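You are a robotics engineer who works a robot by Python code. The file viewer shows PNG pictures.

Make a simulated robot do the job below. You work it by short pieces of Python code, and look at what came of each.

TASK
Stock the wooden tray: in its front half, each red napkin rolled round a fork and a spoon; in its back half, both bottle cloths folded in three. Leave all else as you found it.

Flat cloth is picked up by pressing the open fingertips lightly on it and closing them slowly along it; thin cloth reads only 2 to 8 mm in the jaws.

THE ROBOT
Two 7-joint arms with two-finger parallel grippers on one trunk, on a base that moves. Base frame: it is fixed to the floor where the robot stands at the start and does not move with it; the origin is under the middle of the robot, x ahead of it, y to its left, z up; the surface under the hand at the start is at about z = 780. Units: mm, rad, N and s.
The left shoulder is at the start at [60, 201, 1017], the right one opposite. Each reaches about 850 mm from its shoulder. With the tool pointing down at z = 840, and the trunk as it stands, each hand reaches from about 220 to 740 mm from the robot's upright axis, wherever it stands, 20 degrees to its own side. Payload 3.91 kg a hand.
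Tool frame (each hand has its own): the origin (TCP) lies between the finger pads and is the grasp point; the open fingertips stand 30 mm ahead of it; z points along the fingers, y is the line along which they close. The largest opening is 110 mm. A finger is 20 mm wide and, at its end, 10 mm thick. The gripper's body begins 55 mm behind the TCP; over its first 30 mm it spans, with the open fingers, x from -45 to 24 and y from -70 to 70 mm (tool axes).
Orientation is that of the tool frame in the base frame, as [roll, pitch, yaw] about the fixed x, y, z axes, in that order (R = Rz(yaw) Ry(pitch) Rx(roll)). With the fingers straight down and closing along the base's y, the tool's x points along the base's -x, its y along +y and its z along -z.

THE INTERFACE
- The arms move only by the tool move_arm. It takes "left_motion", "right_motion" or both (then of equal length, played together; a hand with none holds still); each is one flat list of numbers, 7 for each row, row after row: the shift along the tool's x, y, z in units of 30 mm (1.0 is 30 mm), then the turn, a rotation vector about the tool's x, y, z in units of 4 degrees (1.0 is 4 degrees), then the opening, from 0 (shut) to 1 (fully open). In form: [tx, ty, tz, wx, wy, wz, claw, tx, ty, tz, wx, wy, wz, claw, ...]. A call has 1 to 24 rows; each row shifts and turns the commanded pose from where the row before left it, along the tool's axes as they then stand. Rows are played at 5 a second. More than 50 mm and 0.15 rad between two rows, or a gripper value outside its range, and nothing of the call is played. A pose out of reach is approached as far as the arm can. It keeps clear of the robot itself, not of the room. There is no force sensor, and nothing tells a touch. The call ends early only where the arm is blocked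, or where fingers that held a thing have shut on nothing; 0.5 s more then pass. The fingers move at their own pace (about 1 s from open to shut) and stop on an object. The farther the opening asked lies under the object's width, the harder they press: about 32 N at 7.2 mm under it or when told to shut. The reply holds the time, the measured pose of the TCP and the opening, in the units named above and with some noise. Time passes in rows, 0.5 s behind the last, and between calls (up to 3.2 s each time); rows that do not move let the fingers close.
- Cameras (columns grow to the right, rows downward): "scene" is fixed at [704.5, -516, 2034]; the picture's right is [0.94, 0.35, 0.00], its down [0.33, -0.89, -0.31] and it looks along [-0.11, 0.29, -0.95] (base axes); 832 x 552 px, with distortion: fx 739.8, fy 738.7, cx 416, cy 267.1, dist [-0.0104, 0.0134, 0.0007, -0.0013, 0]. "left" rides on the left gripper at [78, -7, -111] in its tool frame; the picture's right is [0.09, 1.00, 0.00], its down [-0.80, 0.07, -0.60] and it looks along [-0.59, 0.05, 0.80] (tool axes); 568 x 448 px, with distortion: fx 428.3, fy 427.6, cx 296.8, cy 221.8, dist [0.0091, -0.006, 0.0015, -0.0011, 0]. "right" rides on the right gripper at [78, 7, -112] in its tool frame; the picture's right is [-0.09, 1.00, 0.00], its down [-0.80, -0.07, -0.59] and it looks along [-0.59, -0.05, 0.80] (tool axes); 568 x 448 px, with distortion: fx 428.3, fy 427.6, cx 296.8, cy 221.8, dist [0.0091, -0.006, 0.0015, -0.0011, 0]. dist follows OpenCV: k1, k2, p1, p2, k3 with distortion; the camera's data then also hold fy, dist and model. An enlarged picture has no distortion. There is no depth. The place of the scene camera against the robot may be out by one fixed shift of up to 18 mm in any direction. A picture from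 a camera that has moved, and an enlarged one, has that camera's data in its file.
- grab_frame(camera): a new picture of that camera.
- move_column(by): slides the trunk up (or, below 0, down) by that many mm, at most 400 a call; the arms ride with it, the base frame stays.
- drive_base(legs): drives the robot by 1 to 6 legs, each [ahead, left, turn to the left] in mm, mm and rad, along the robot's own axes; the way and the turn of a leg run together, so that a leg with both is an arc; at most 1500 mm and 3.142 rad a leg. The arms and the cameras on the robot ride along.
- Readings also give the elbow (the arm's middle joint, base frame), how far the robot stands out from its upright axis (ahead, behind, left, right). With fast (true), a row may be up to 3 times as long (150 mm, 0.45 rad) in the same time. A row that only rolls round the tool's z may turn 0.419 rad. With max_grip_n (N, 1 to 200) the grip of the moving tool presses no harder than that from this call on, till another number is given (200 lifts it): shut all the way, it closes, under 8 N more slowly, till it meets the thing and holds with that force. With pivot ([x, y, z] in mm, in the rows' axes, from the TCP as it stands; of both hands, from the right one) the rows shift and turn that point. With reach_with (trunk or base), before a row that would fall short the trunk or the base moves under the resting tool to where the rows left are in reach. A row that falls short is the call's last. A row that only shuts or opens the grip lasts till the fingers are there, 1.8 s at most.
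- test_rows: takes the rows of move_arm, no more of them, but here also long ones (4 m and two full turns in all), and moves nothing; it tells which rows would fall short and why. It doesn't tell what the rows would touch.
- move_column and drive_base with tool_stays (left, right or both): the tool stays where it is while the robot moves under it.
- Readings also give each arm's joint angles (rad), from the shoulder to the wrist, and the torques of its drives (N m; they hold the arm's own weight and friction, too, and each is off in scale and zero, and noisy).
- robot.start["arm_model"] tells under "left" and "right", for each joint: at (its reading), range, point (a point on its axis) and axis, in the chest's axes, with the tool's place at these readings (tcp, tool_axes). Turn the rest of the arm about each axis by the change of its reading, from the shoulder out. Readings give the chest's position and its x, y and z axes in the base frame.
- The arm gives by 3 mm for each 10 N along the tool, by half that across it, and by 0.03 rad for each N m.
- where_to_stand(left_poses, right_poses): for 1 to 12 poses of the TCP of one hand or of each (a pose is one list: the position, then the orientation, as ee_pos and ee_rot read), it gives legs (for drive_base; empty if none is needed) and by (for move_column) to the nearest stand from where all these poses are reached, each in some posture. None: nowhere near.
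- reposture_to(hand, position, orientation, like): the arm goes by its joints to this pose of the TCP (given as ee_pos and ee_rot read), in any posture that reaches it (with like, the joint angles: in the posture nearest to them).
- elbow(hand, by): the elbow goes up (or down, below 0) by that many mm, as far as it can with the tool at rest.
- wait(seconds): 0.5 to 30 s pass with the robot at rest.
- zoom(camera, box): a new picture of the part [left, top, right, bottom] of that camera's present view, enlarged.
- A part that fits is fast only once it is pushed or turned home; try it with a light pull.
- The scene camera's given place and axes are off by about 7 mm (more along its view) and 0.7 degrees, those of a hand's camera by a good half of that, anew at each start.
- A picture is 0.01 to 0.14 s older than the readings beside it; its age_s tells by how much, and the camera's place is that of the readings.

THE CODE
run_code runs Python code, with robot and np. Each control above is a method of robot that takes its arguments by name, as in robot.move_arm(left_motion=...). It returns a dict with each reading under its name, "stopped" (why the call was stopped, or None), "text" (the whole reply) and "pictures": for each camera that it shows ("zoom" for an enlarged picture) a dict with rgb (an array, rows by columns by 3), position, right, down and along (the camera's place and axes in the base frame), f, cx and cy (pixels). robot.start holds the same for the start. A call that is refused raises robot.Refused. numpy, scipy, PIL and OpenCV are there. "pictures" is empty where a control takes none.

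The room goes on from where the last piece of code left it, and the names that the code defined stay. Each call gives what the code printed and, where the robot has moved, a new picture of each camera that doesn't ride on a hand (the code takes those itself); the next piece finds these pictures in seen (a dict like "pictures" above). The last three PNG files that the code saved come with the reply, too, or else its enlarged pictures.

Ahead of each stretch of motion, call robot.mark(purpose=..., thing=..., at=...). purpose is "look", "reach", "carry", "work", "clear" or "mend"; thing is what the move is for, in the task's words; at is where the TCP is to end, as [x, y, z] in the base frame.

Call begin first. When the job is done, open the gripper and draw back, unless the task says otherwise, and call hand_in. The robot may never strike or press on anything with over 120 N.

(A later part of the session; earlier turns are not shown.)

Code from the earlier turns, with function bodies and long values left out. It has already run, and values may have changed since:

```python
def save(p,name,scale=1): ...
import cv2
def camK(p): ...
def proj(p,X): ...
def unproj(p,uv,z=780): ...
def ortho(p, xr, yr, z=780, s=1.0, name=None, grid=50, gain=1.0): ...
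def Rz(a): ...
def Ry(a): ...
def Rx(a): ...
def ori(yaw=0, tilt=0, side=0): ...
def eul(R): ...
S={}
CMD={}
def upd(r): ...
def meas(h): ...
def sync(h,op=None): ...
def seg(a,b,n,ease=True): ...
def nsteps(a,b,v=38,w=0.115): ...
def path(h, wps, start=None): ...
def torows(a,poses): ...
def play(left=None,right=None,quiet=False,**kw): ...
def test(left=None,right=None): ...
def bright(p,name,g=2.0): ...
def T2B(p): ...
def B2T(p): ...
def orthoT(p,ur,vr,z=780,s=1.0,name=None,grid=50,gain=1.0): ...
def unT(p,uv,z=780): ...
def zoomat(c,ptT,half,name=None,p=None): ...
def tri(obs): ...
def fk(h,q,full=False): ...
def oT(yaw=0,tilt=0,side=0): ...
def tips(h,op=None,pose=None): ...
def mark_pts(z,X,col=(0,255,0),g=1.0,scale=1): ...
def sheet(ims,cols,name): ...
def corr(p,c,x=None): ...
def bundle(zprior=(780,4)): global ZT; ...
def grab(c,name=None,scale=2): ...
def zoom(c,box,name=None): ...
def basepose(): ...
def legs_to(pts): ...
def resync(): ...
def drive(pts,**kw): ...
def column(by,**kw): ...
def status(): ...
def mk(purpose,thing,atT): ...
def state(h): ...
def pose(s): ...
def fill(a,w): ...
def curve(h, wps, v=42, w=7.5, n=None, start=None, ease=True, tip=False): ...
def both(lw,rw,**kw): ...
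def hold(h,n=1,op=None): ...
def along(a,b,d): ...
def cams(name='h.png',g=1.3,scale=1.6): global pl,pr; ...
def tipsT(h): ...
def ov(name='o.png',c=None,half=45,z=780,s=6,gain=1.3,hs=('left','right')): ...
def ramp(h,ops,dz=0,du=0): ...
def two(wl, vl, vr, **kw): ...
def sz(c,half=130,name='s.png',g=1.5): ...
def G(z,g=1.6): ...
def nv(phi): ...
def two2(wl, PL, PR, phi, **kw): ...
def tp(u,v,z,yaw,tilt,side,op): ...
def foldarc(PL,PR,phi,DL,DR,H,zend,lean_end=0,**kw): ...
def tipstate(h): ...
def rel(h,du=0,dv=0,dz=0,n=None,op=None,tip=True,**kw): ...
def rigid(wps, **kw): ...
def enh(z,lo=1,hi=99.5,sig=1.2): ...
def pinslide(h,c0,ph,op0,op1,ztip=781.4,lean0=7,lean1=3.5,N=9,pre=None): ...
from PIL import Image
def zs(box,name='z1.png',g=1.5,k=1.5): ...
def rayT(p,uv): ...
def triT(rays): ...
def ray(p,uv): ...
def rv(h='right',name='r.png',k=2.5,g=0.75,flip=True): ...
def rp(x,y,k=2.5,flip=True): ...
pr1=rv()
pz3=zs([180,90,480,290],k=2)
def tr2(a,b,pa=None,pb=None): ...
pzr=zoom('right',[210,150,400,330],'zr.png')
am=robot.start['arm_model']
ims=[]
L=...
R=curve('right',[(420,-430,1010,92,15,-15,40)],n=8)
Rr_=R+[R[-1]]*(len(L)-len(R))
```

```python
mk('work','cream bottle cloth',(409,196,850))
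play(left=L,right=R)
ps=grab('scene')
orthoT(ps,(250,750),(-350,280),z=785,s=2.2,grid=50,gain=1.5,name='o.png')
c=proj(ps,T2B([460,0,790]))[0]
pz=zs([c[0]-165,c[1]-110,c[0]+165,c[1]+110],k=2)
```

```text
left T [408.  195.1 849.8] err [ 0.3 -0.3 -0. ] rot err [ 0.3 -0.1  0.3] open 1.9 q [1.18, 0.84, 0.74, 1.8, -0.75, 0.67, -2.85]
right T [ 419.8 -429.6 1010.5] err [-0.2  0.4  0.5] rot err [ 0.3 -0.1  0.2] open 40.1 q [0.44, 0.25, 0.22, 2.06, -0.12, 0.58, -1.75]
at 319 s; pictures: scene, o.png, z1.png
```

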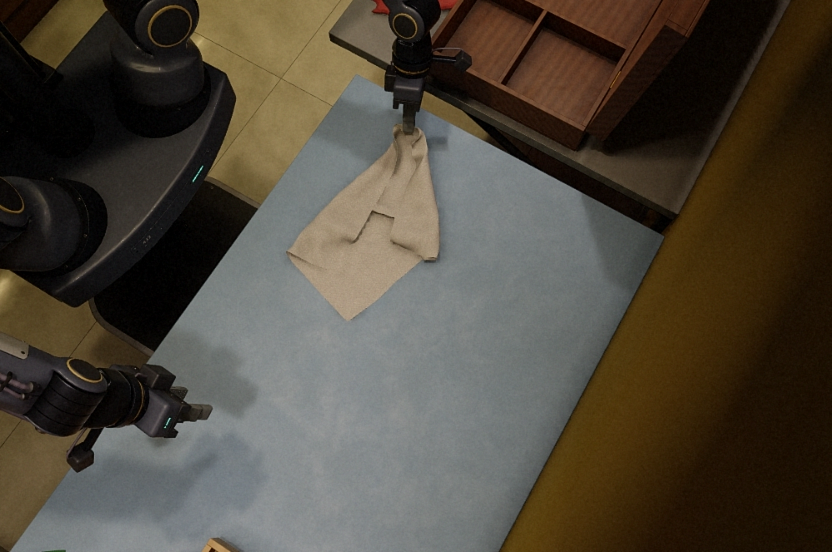

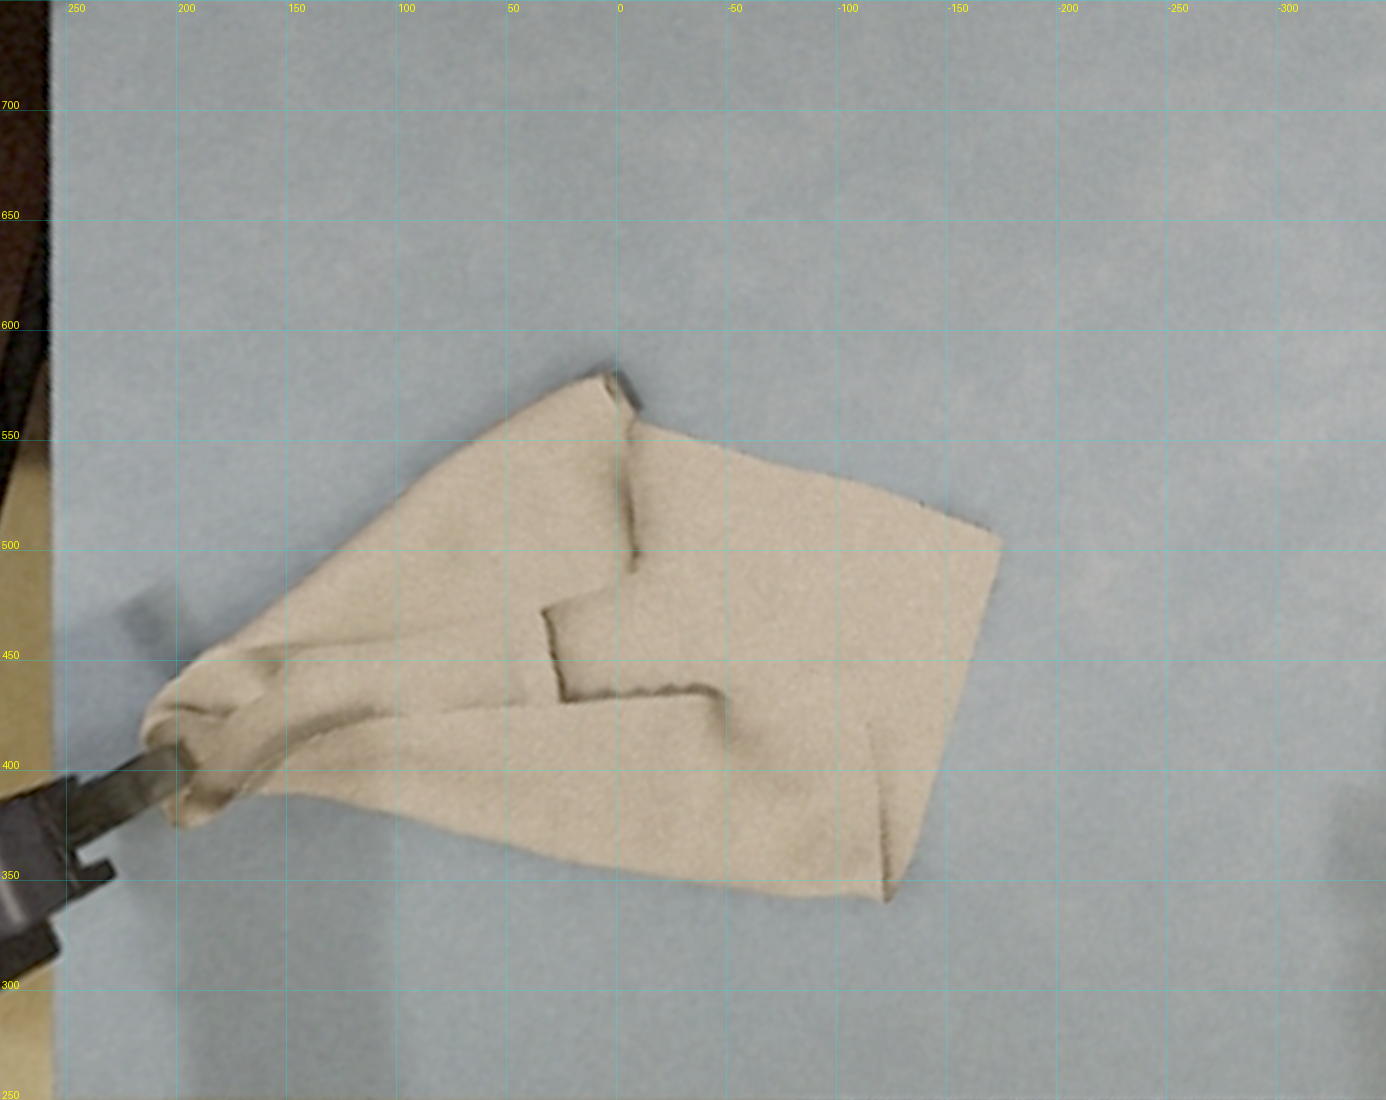

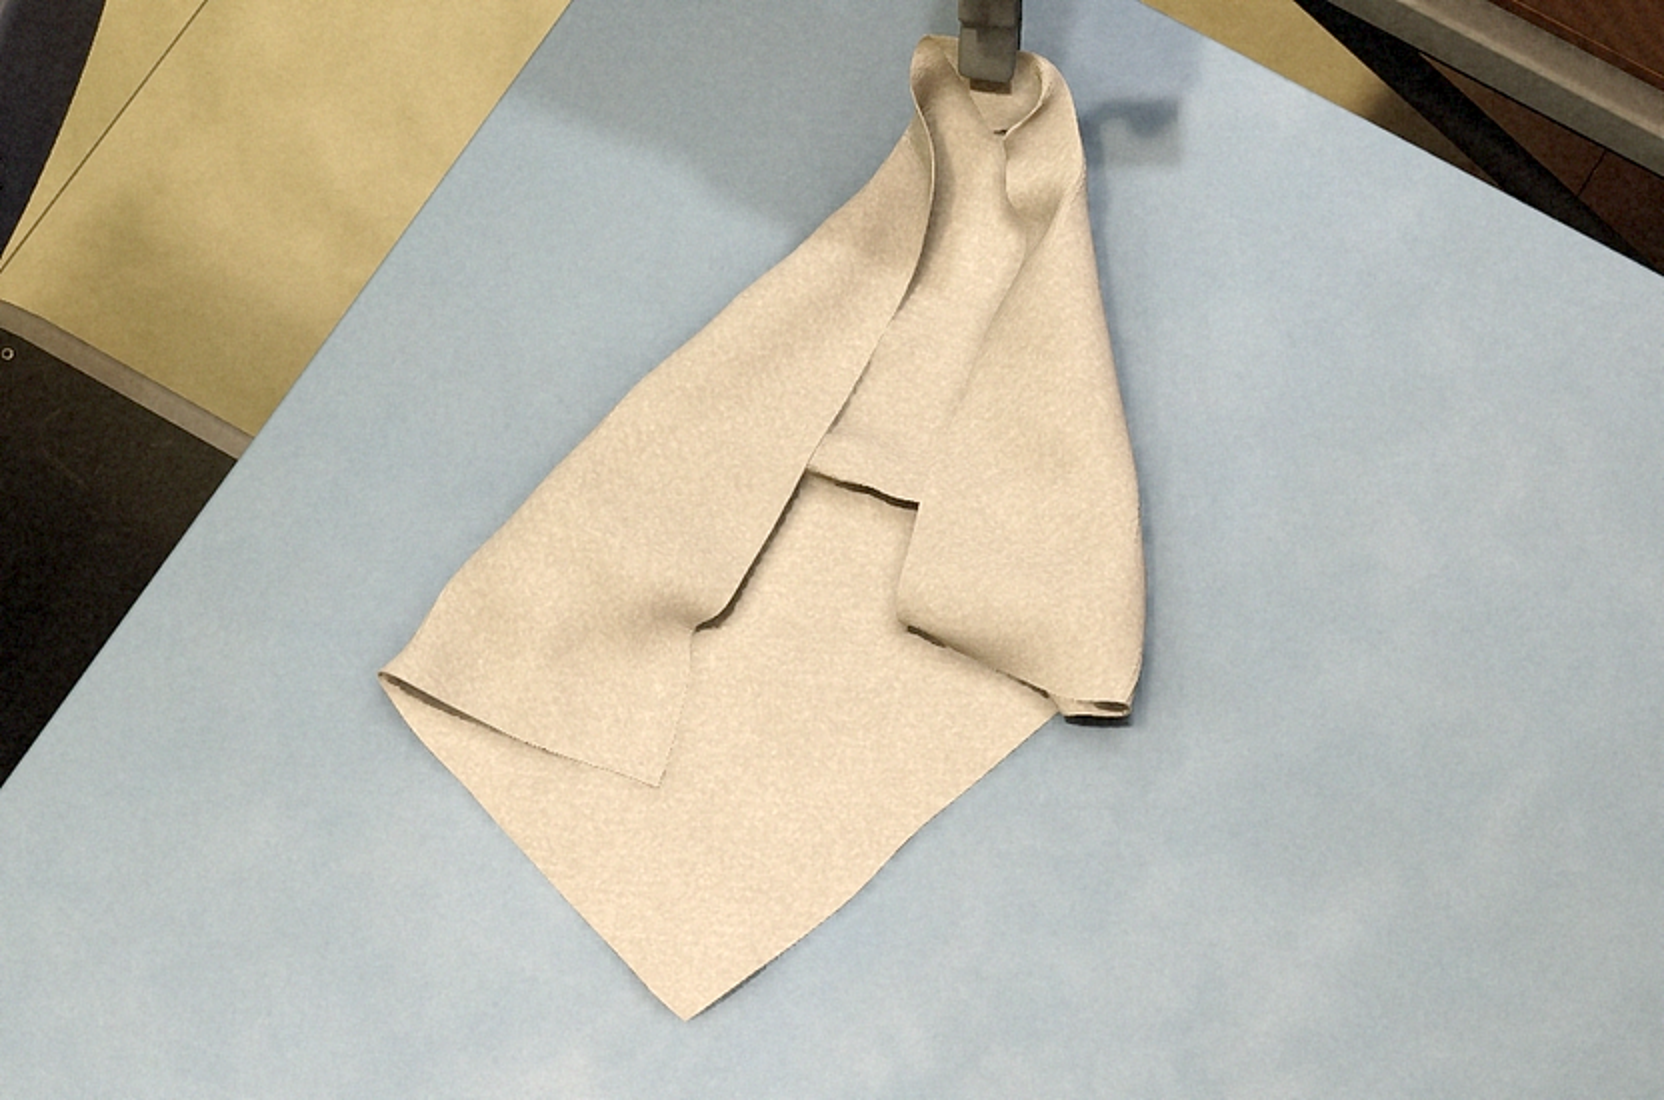

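```python
def zs2(ptT,half,name='z1.png',k=2,lo=2,hi=99.8):
    c=proj(ps,T2B(ptT))[0]
    pz=zoom('scene',[int(c[0]-half*1.5),int(c[1]-half),int(c[0]+half*1.5),int(c[1]+half)],name)
    g=pz['rgb'].astype(float); g=cv2.GaussianBlur(g,(0,0),0.8); y=g.mean(2); a,b=np.percentile(y,[lo,hi])
    im=np.clip((g-a*0.8)/(b*1.12-a*0.8),0,1)
    Image.fromarray((255*im).astype(np.uint8)).resize((int(im.shape[1]*k),int(im.shape[0]*k)),Image.BICUBIC).save(name)
    return pz
pa=zs2((500,0,790),40,'z1.png'); pb=zs2((440,130,800),42,'z2.png')
cams('c1.png')
```

```text
at 319 s; pictures: z1.png, z2.png, c1.png
```

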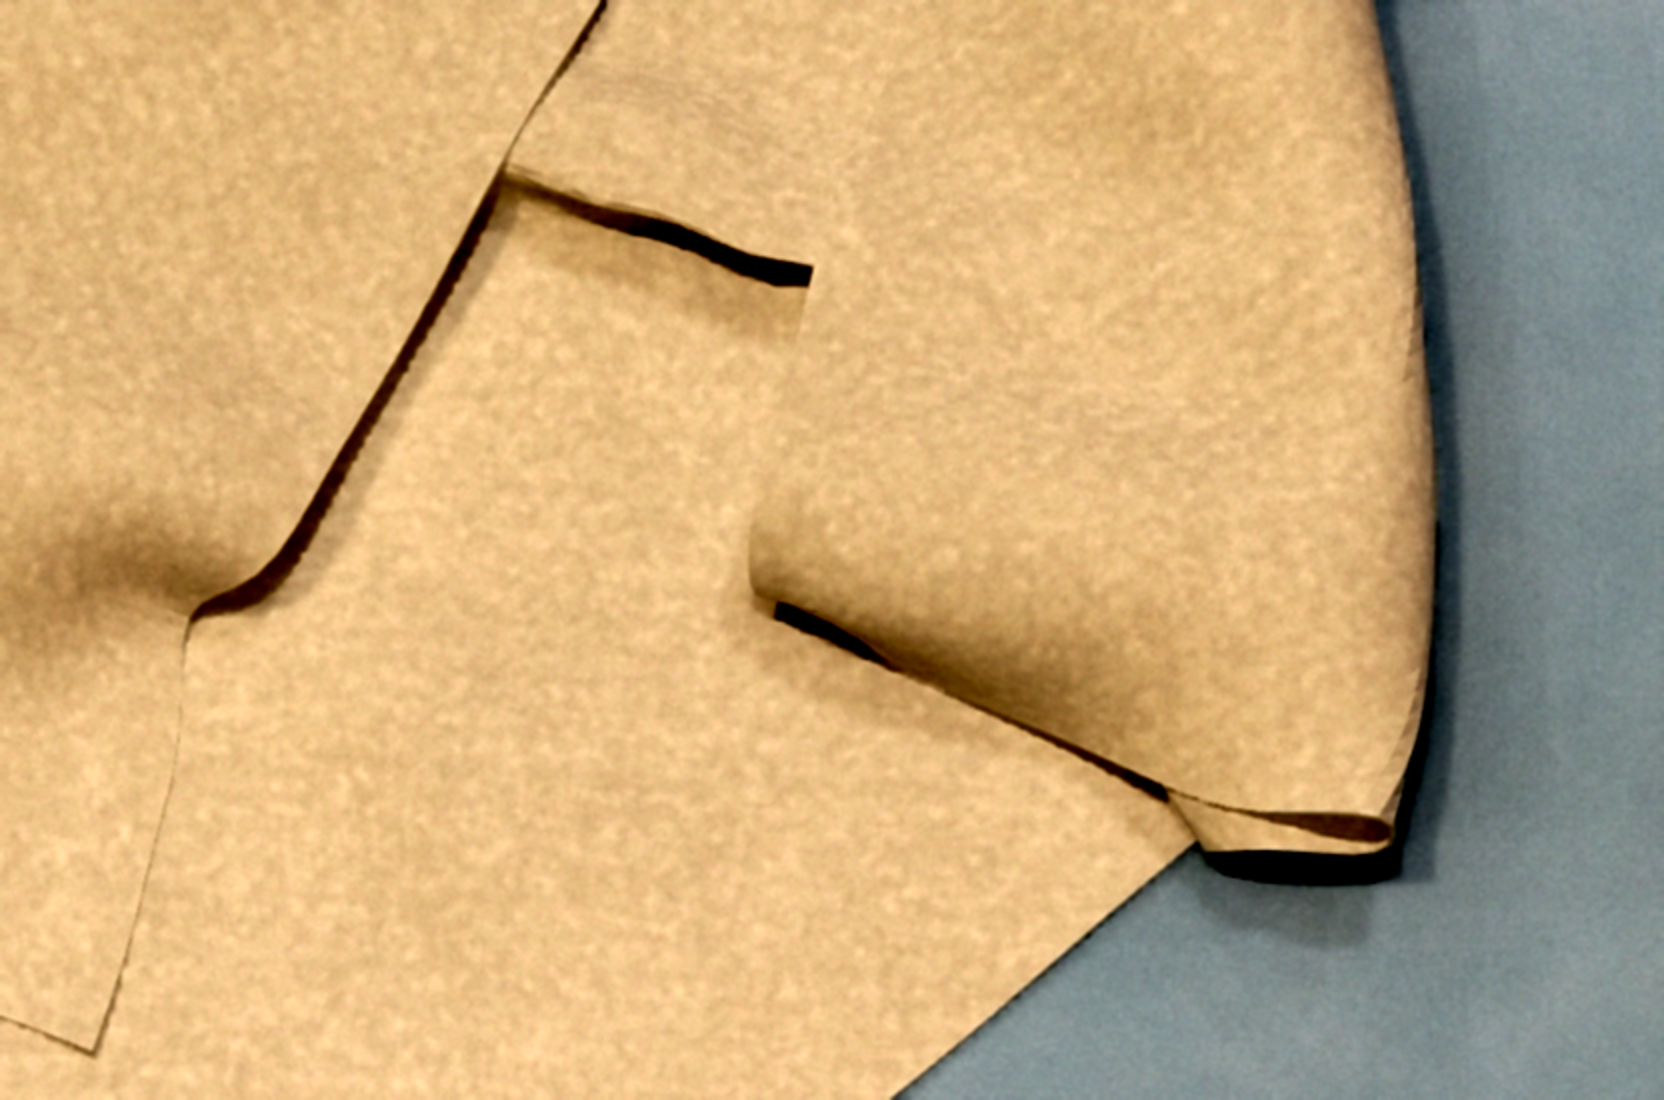

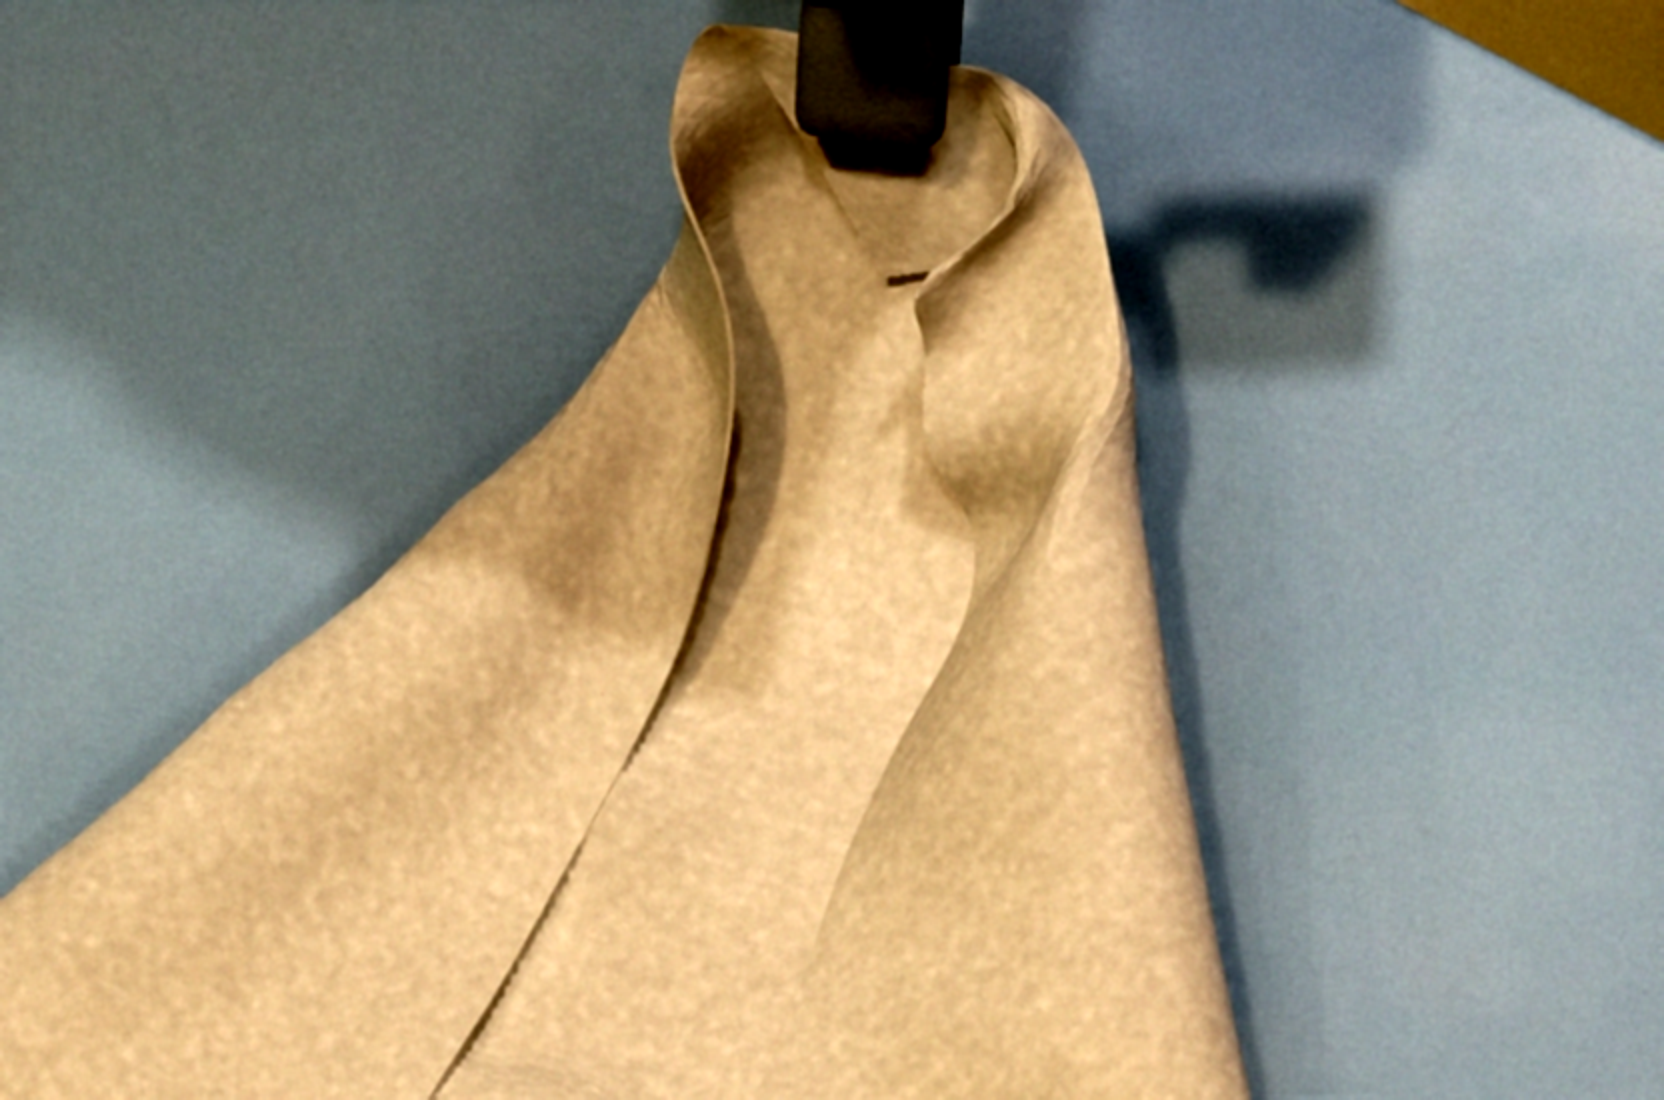

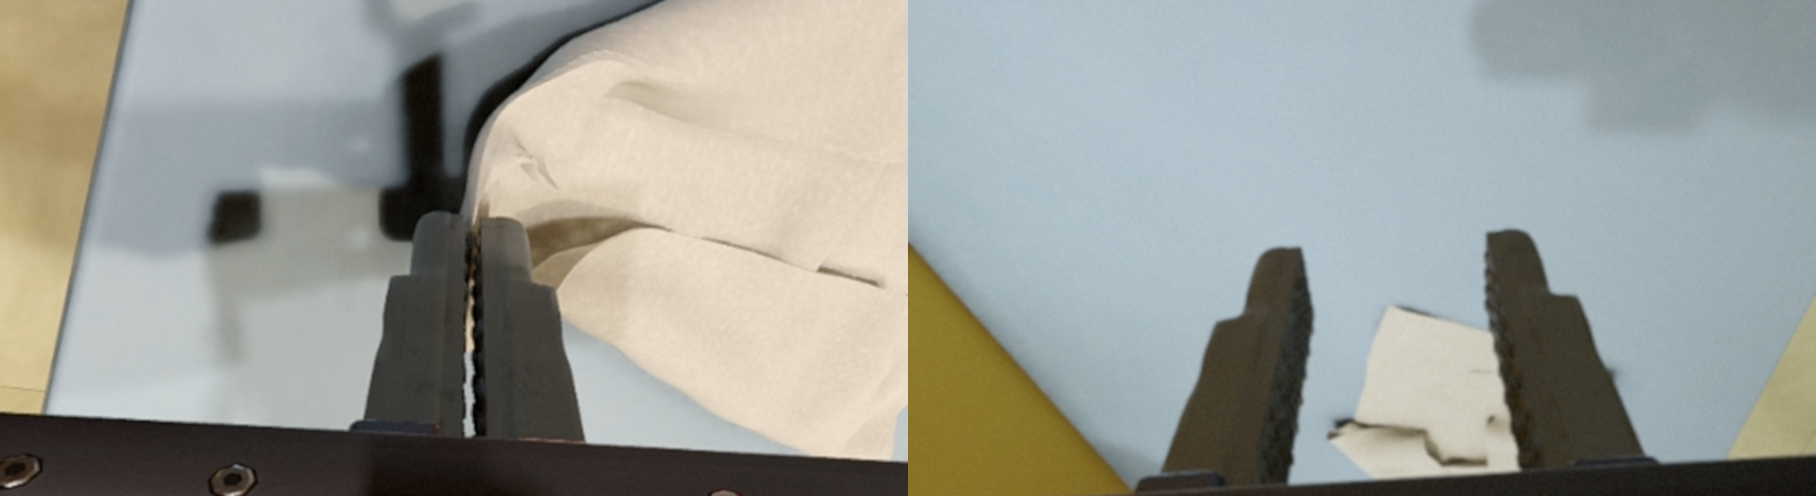

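```python
Dp=unT(pz,np.array((686,1020))/2,781)[0]; E1=unT(pz,np.array((560,885))/2,781)[0]; E2=unT(pz,np.array((840,908))/2,781)[0]
def az(d): return np.degrees(np.arctan2(d[1],d[0]))
def un(a): return np.array([np.cos(np.radians(a)),np.sin(np.radians(a))])
print(Dp,az(E1-Dp),az(E2-Dp), unT(pz,np.array([(381,675),(658,786)])/2,783))
ys=az(E1-Dp); gD=Dp[:2]+un(ys)*17+un(ys-90)*22; print(gD)
R=curve('right',[(gD[0]-8,gD[1]-40,870,ys-12,3,-3,28),(gD[0],gD[1],806,ys,0,0,28)],tip=True,v=36)
print(len(R),test(right=R))
mk('reach','cream bottle cloth',(gD[0],gD[1],810))
play(right=R)
ov('o.png',half=50,z=781,s=7,hs=('right',))
```

```text
[ 505.86140447 -174.10513561  781.        ] 164.1240663565668 68.42150439457617 [[ 341.91613605 -123.01358731  783.        ]
 [ 450.96775894 -106.79638529  783.        ]]
[ 495.52806241 -148.2938582 ]
12 every row is in reach
left T [407.8 195.4 849.9] err [ 0.  -0.1  0.1] rot err [ 0.2 -0.2  0.3] open 1.9 q [1.18, 0.84, 0.74, 1.81, -0.75, 0.66, -2.85]
right T [ 495.8 -148.4  836.6] err [ 0.3 -0.1  0.6] rot err [ 0.3 -0.1  0.1] open 30.1 q [-0.26, 1.2, 0.22, 1.43, -0.77, 0.81, -1.89]
at 322 s; pictures: scene, o.png
```

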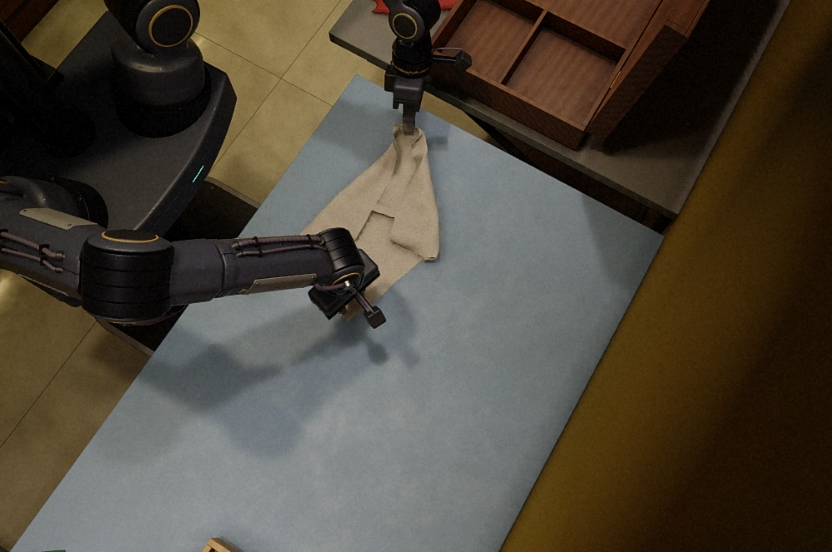

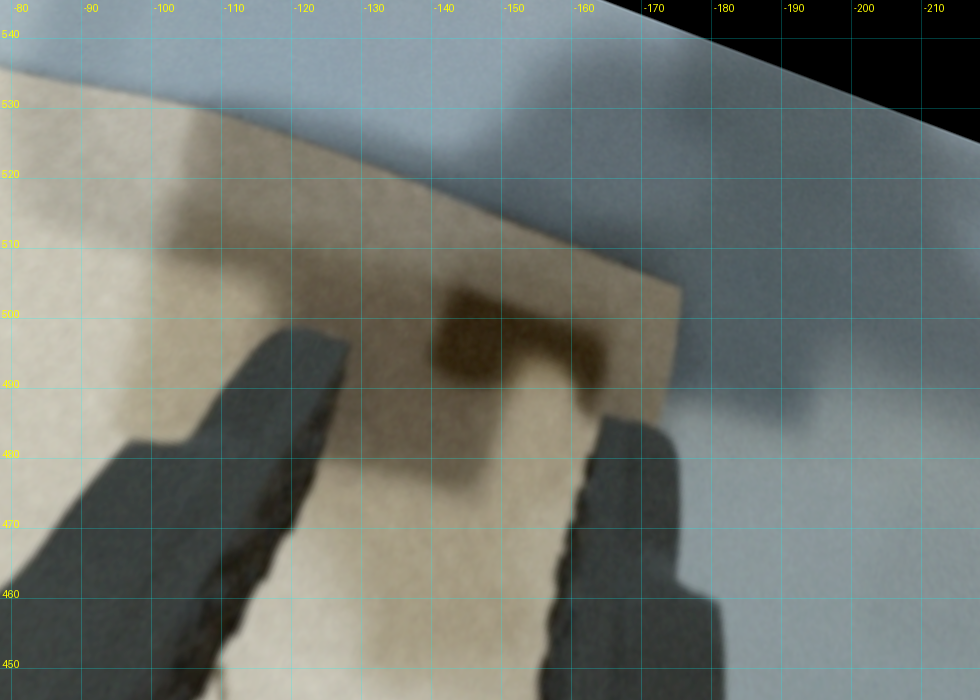

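```python
mk('reach','cream bottle cloth',(494,-150,809.3))
R=curve('right',[(494.5,-150,788,166,0,0,28),(494.5,-150,779.2,166,0,0,28)],tip=True,v=14)
s=np.array([494.5,-150,809.2,166,0,0,28.])
R+=[pose(np.r_[s[:6],o]) for o in (28,24.5,21,17.5,14,10.5,7,3.5,0,0,0)]
play(right=R)
cams('c1.png')
```

```text
left T [407.8 195.4 850. ] err [ 0.  -0.1  0.2] rot err [ 0.2 -0.2  0.3] open 1.9 q [1.18, 0.84, 0.74, 1.81, -0.75, 0.66, -2.85]
right T [ 495. -150.  811.] err [ 0.5 -0.   1.8] rot err [-0.1 -0.1 -0.1] open 0.0 q [-0.25, 1.26, 0.2, 1.41, -0.8, 0.77, -1.91]
at 332 s; pictures: scene, c1.png
```

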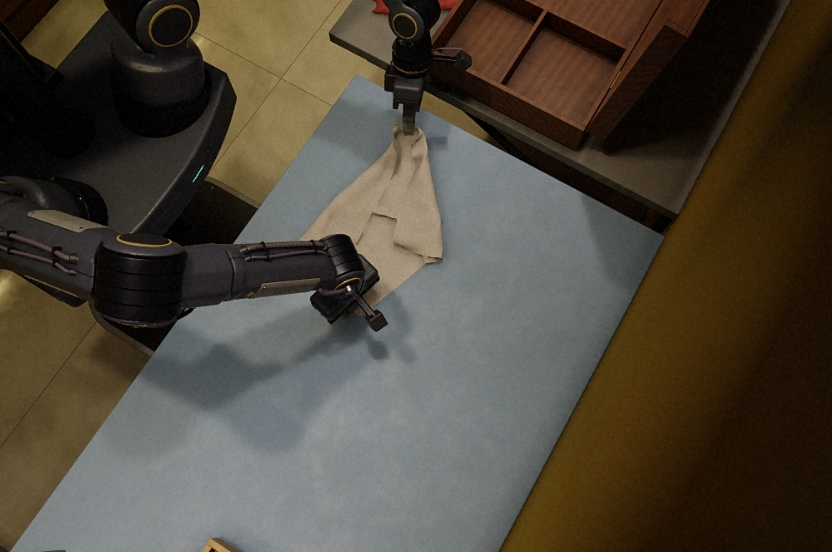

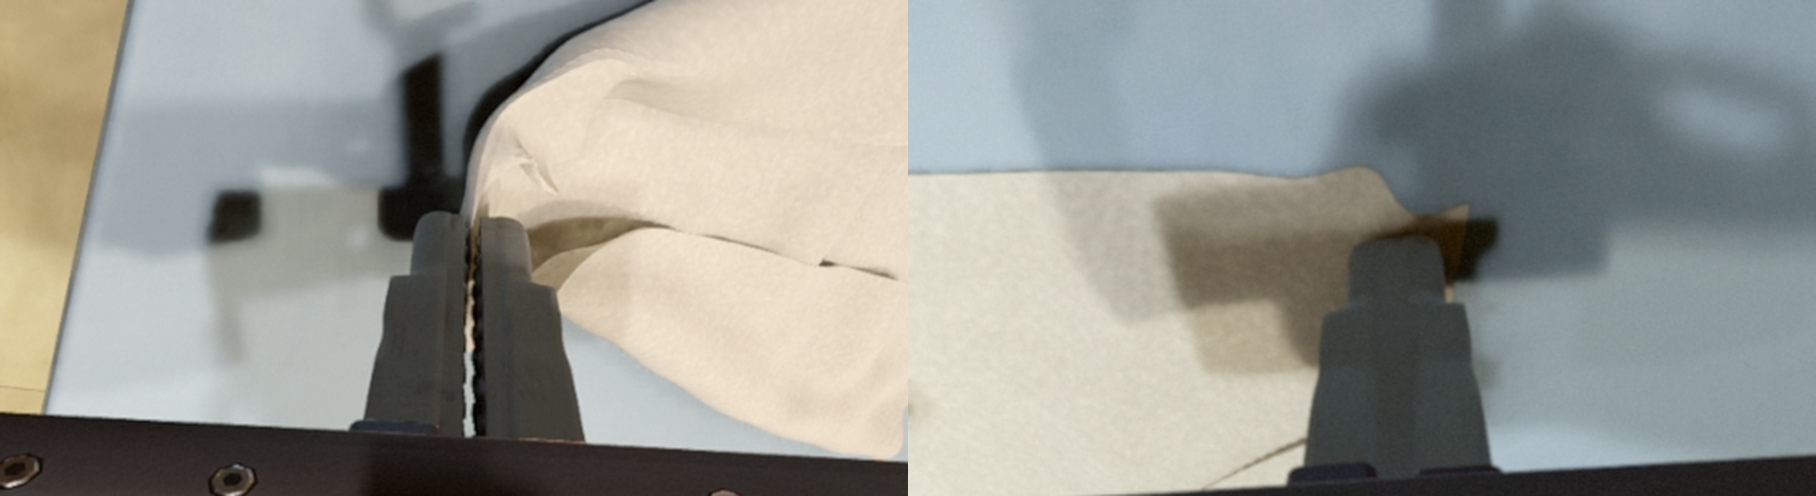

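```python
mk('mend','cream bottle cloth',(496,-146,830))
R=curve('right',[(494.5,-150,790,166,0,0,6),(496,-146,800,166,0,0,40)],tip=True,n=3)+[tp(496,-146,800,166,0,0,40)]
play(right=R)
ov('o.png',half=50,z=781,s=7,hs=('right',))
pr=rv(flip=False)
```

```text
left T [407.8 195.5 850.1] err [-0.   0.   0.3] rot err [ 0.2 -0.2  0.3] open 1.9 q [1.18, 0.84, 0.74, 1.81, -0.75, 0.66, -2.85]
right T [ 495.8 -145.5  830.3] err [-0.2  0.5  0.3] rot err [-0.2  0.  -0.1] open 40.0 q [-0.26, 1.23, 0.22, 1.41, -0.78, 0.81, -1.91]
at 333 s; pictures: scene, o.png, r.png
```

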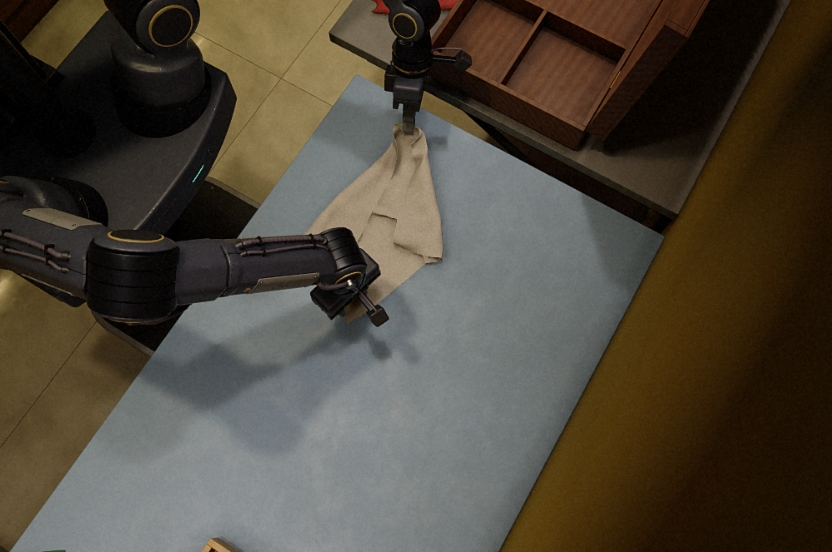

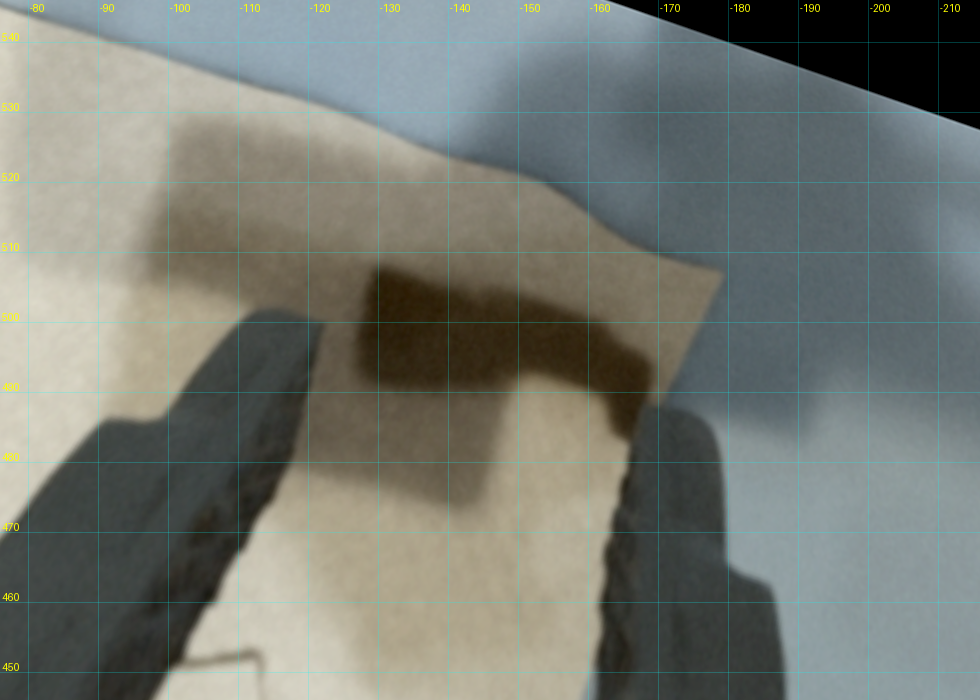

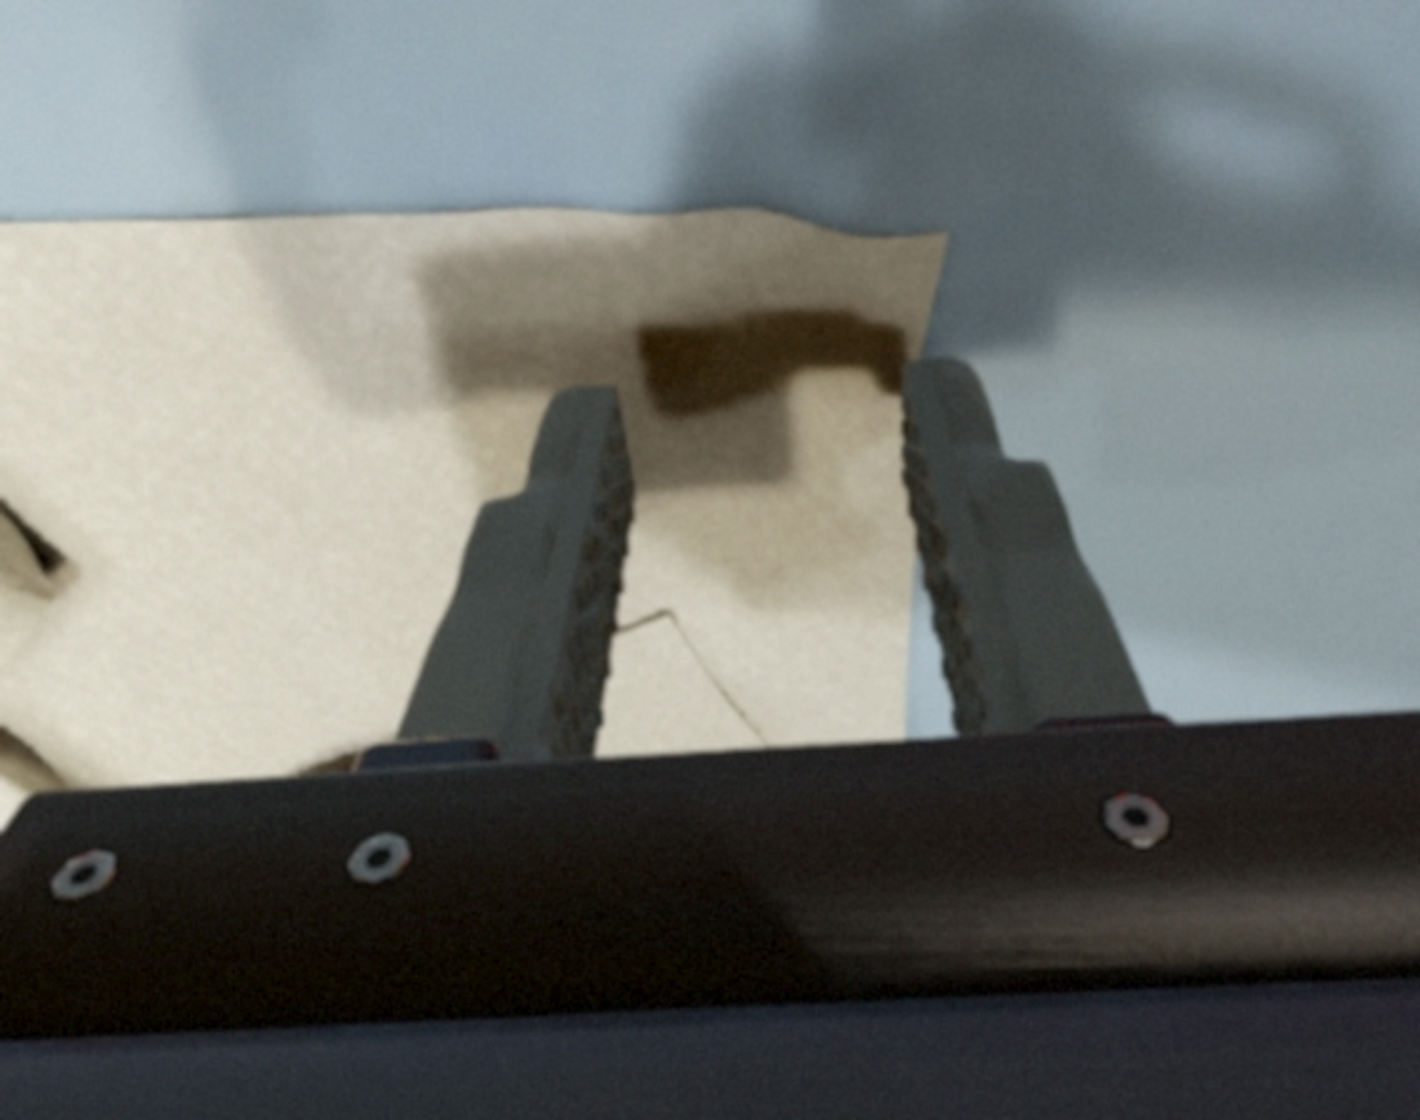

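```python
def pinchrows(u,v,yaw,op,z=779.0,step=4.0,tilt=0,side=0):
    ops=[op]+list(np.arange(op-step,3,-step))+[0,0,0]
    return [tp(u,v,z,yaw,tilt,side,o) for o in ops]
mk('mend','cream bottle cloth',(509,-149,809))
R=curve('right',[(509,-149,788,161,0,0,42),(509,-149,779.0,161,0,0,42)],tip=True,v=14)
R+=pinchrows(509,-149,161,42)
play(right=R)
pr=rv(flip=False,k=2)
```

```text
left T [407.8 195.4 850. ] err [ 0.  -0.1  0.2] rot err [ 0.2 -0.2  0.3] open 1.9 q [1.18, 0.84, 0.74, 1.81, -0.75, 0.66, -2.85]
right T [ 509.6 -148.6  811. ] err [0.6 0.4 2. ] rot err [-0.2 -0.  -0.1] open 2.0 q [-0.25, 1.28, 0.19, 1.34, -0.76, 0.8, -1.87]
at 338 s; pictures: scene, r.png
```

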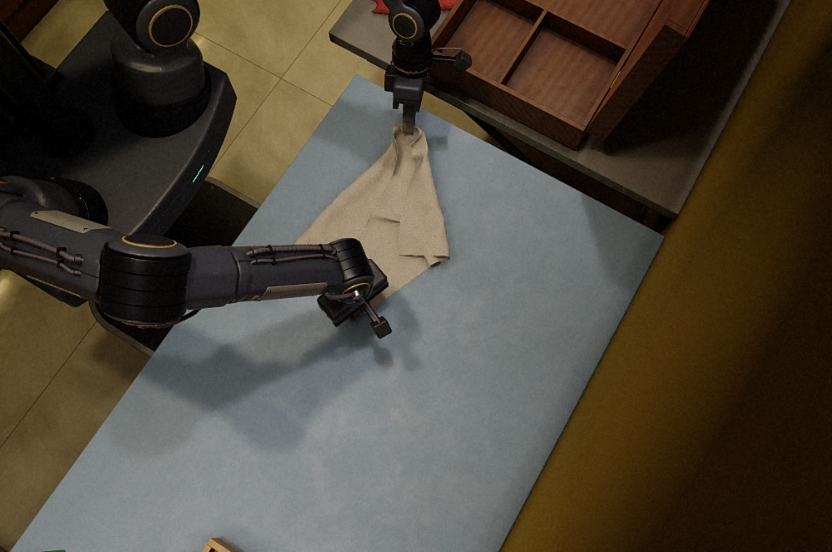

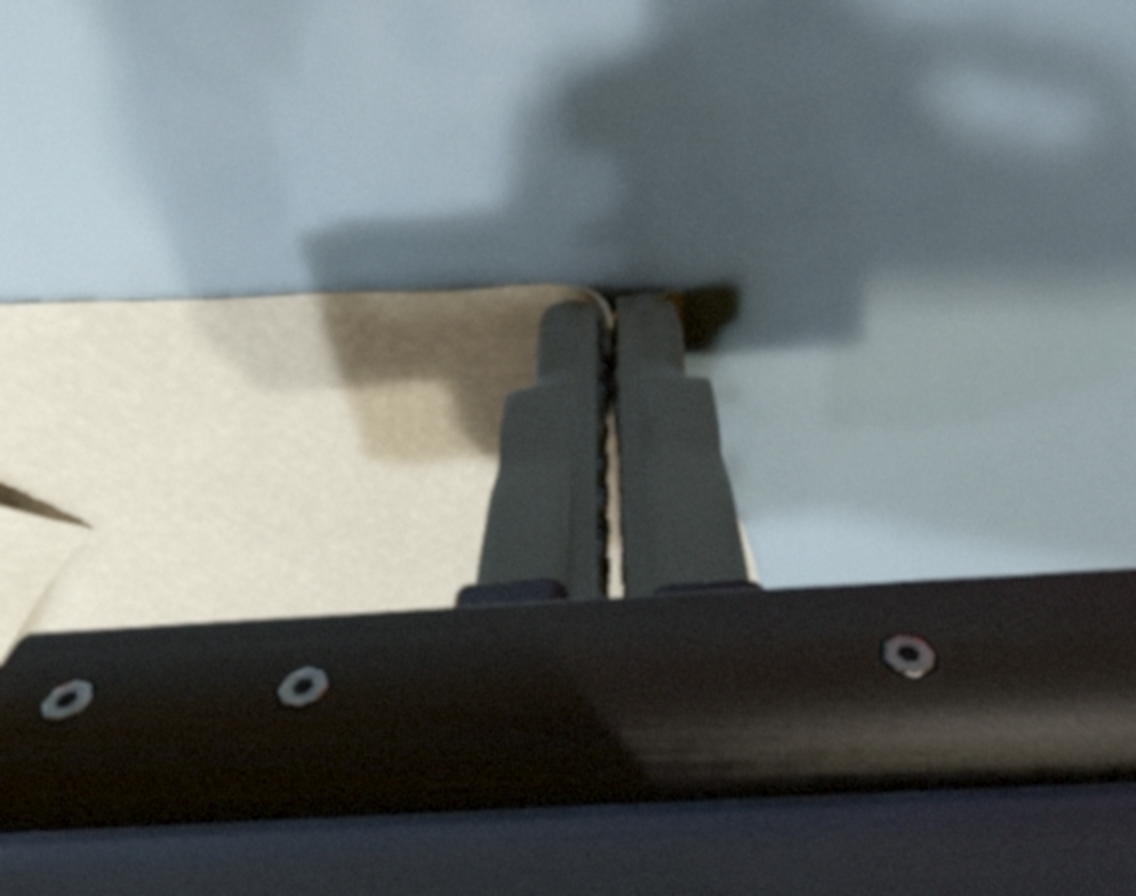

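```python
def seps(M): 
    return [round(float(np.linalg.norm((a[0]+30*a[1][:,2])-(b[0]+30*b[1][:,2])))) for a,b in zip(M['left'],M['right'])]
M=both([(430,180,870,-160,0,22,0),(465,150,960,-163,0,25,0),(490,108,1035,-165,0,28,0)],
       [(490,-165,850,155,2,-5,0),(440,-207,955,142,6,-12,0),(398,-240,1035,132,10,-18,0)],tip=True,v=28)
print(seps(M),test(**M))
mk('work','cream bottle cloth',(390,-245,1063))
play(**M)
ps=grab('scene'); c=proj(ps,T2B([445,-65,950]))[0]
pz=zs([c[0]-190,c[1]-125,c[0]+190,c[1]+125],k=2)
cams('c1.png')
```

```text
[350, 349, 349, 349, 350, 351, 352, 354, 356, 358, 359, 360] every row is in reach
left T [ 486.2  121.4 1061.3] err [-0.1 -0.2 -0.2] rot err [-0.2 -0.1 -0.1] open 1.9 q [1.02, 0.65, 1.1, 1.57, -0.48, 1.16, -2.79]
right T [ 393.9 -250.8 1063.4] err [-0.5 -0.9  0.3] rot err [-0.  -0.1  0.1] open 2.1 q [0.07, 0.3, 0.44, 2.04, -0.27, 0.73, -1.76]
at 341 s; pictures: scene, z1.png, c1.png
```

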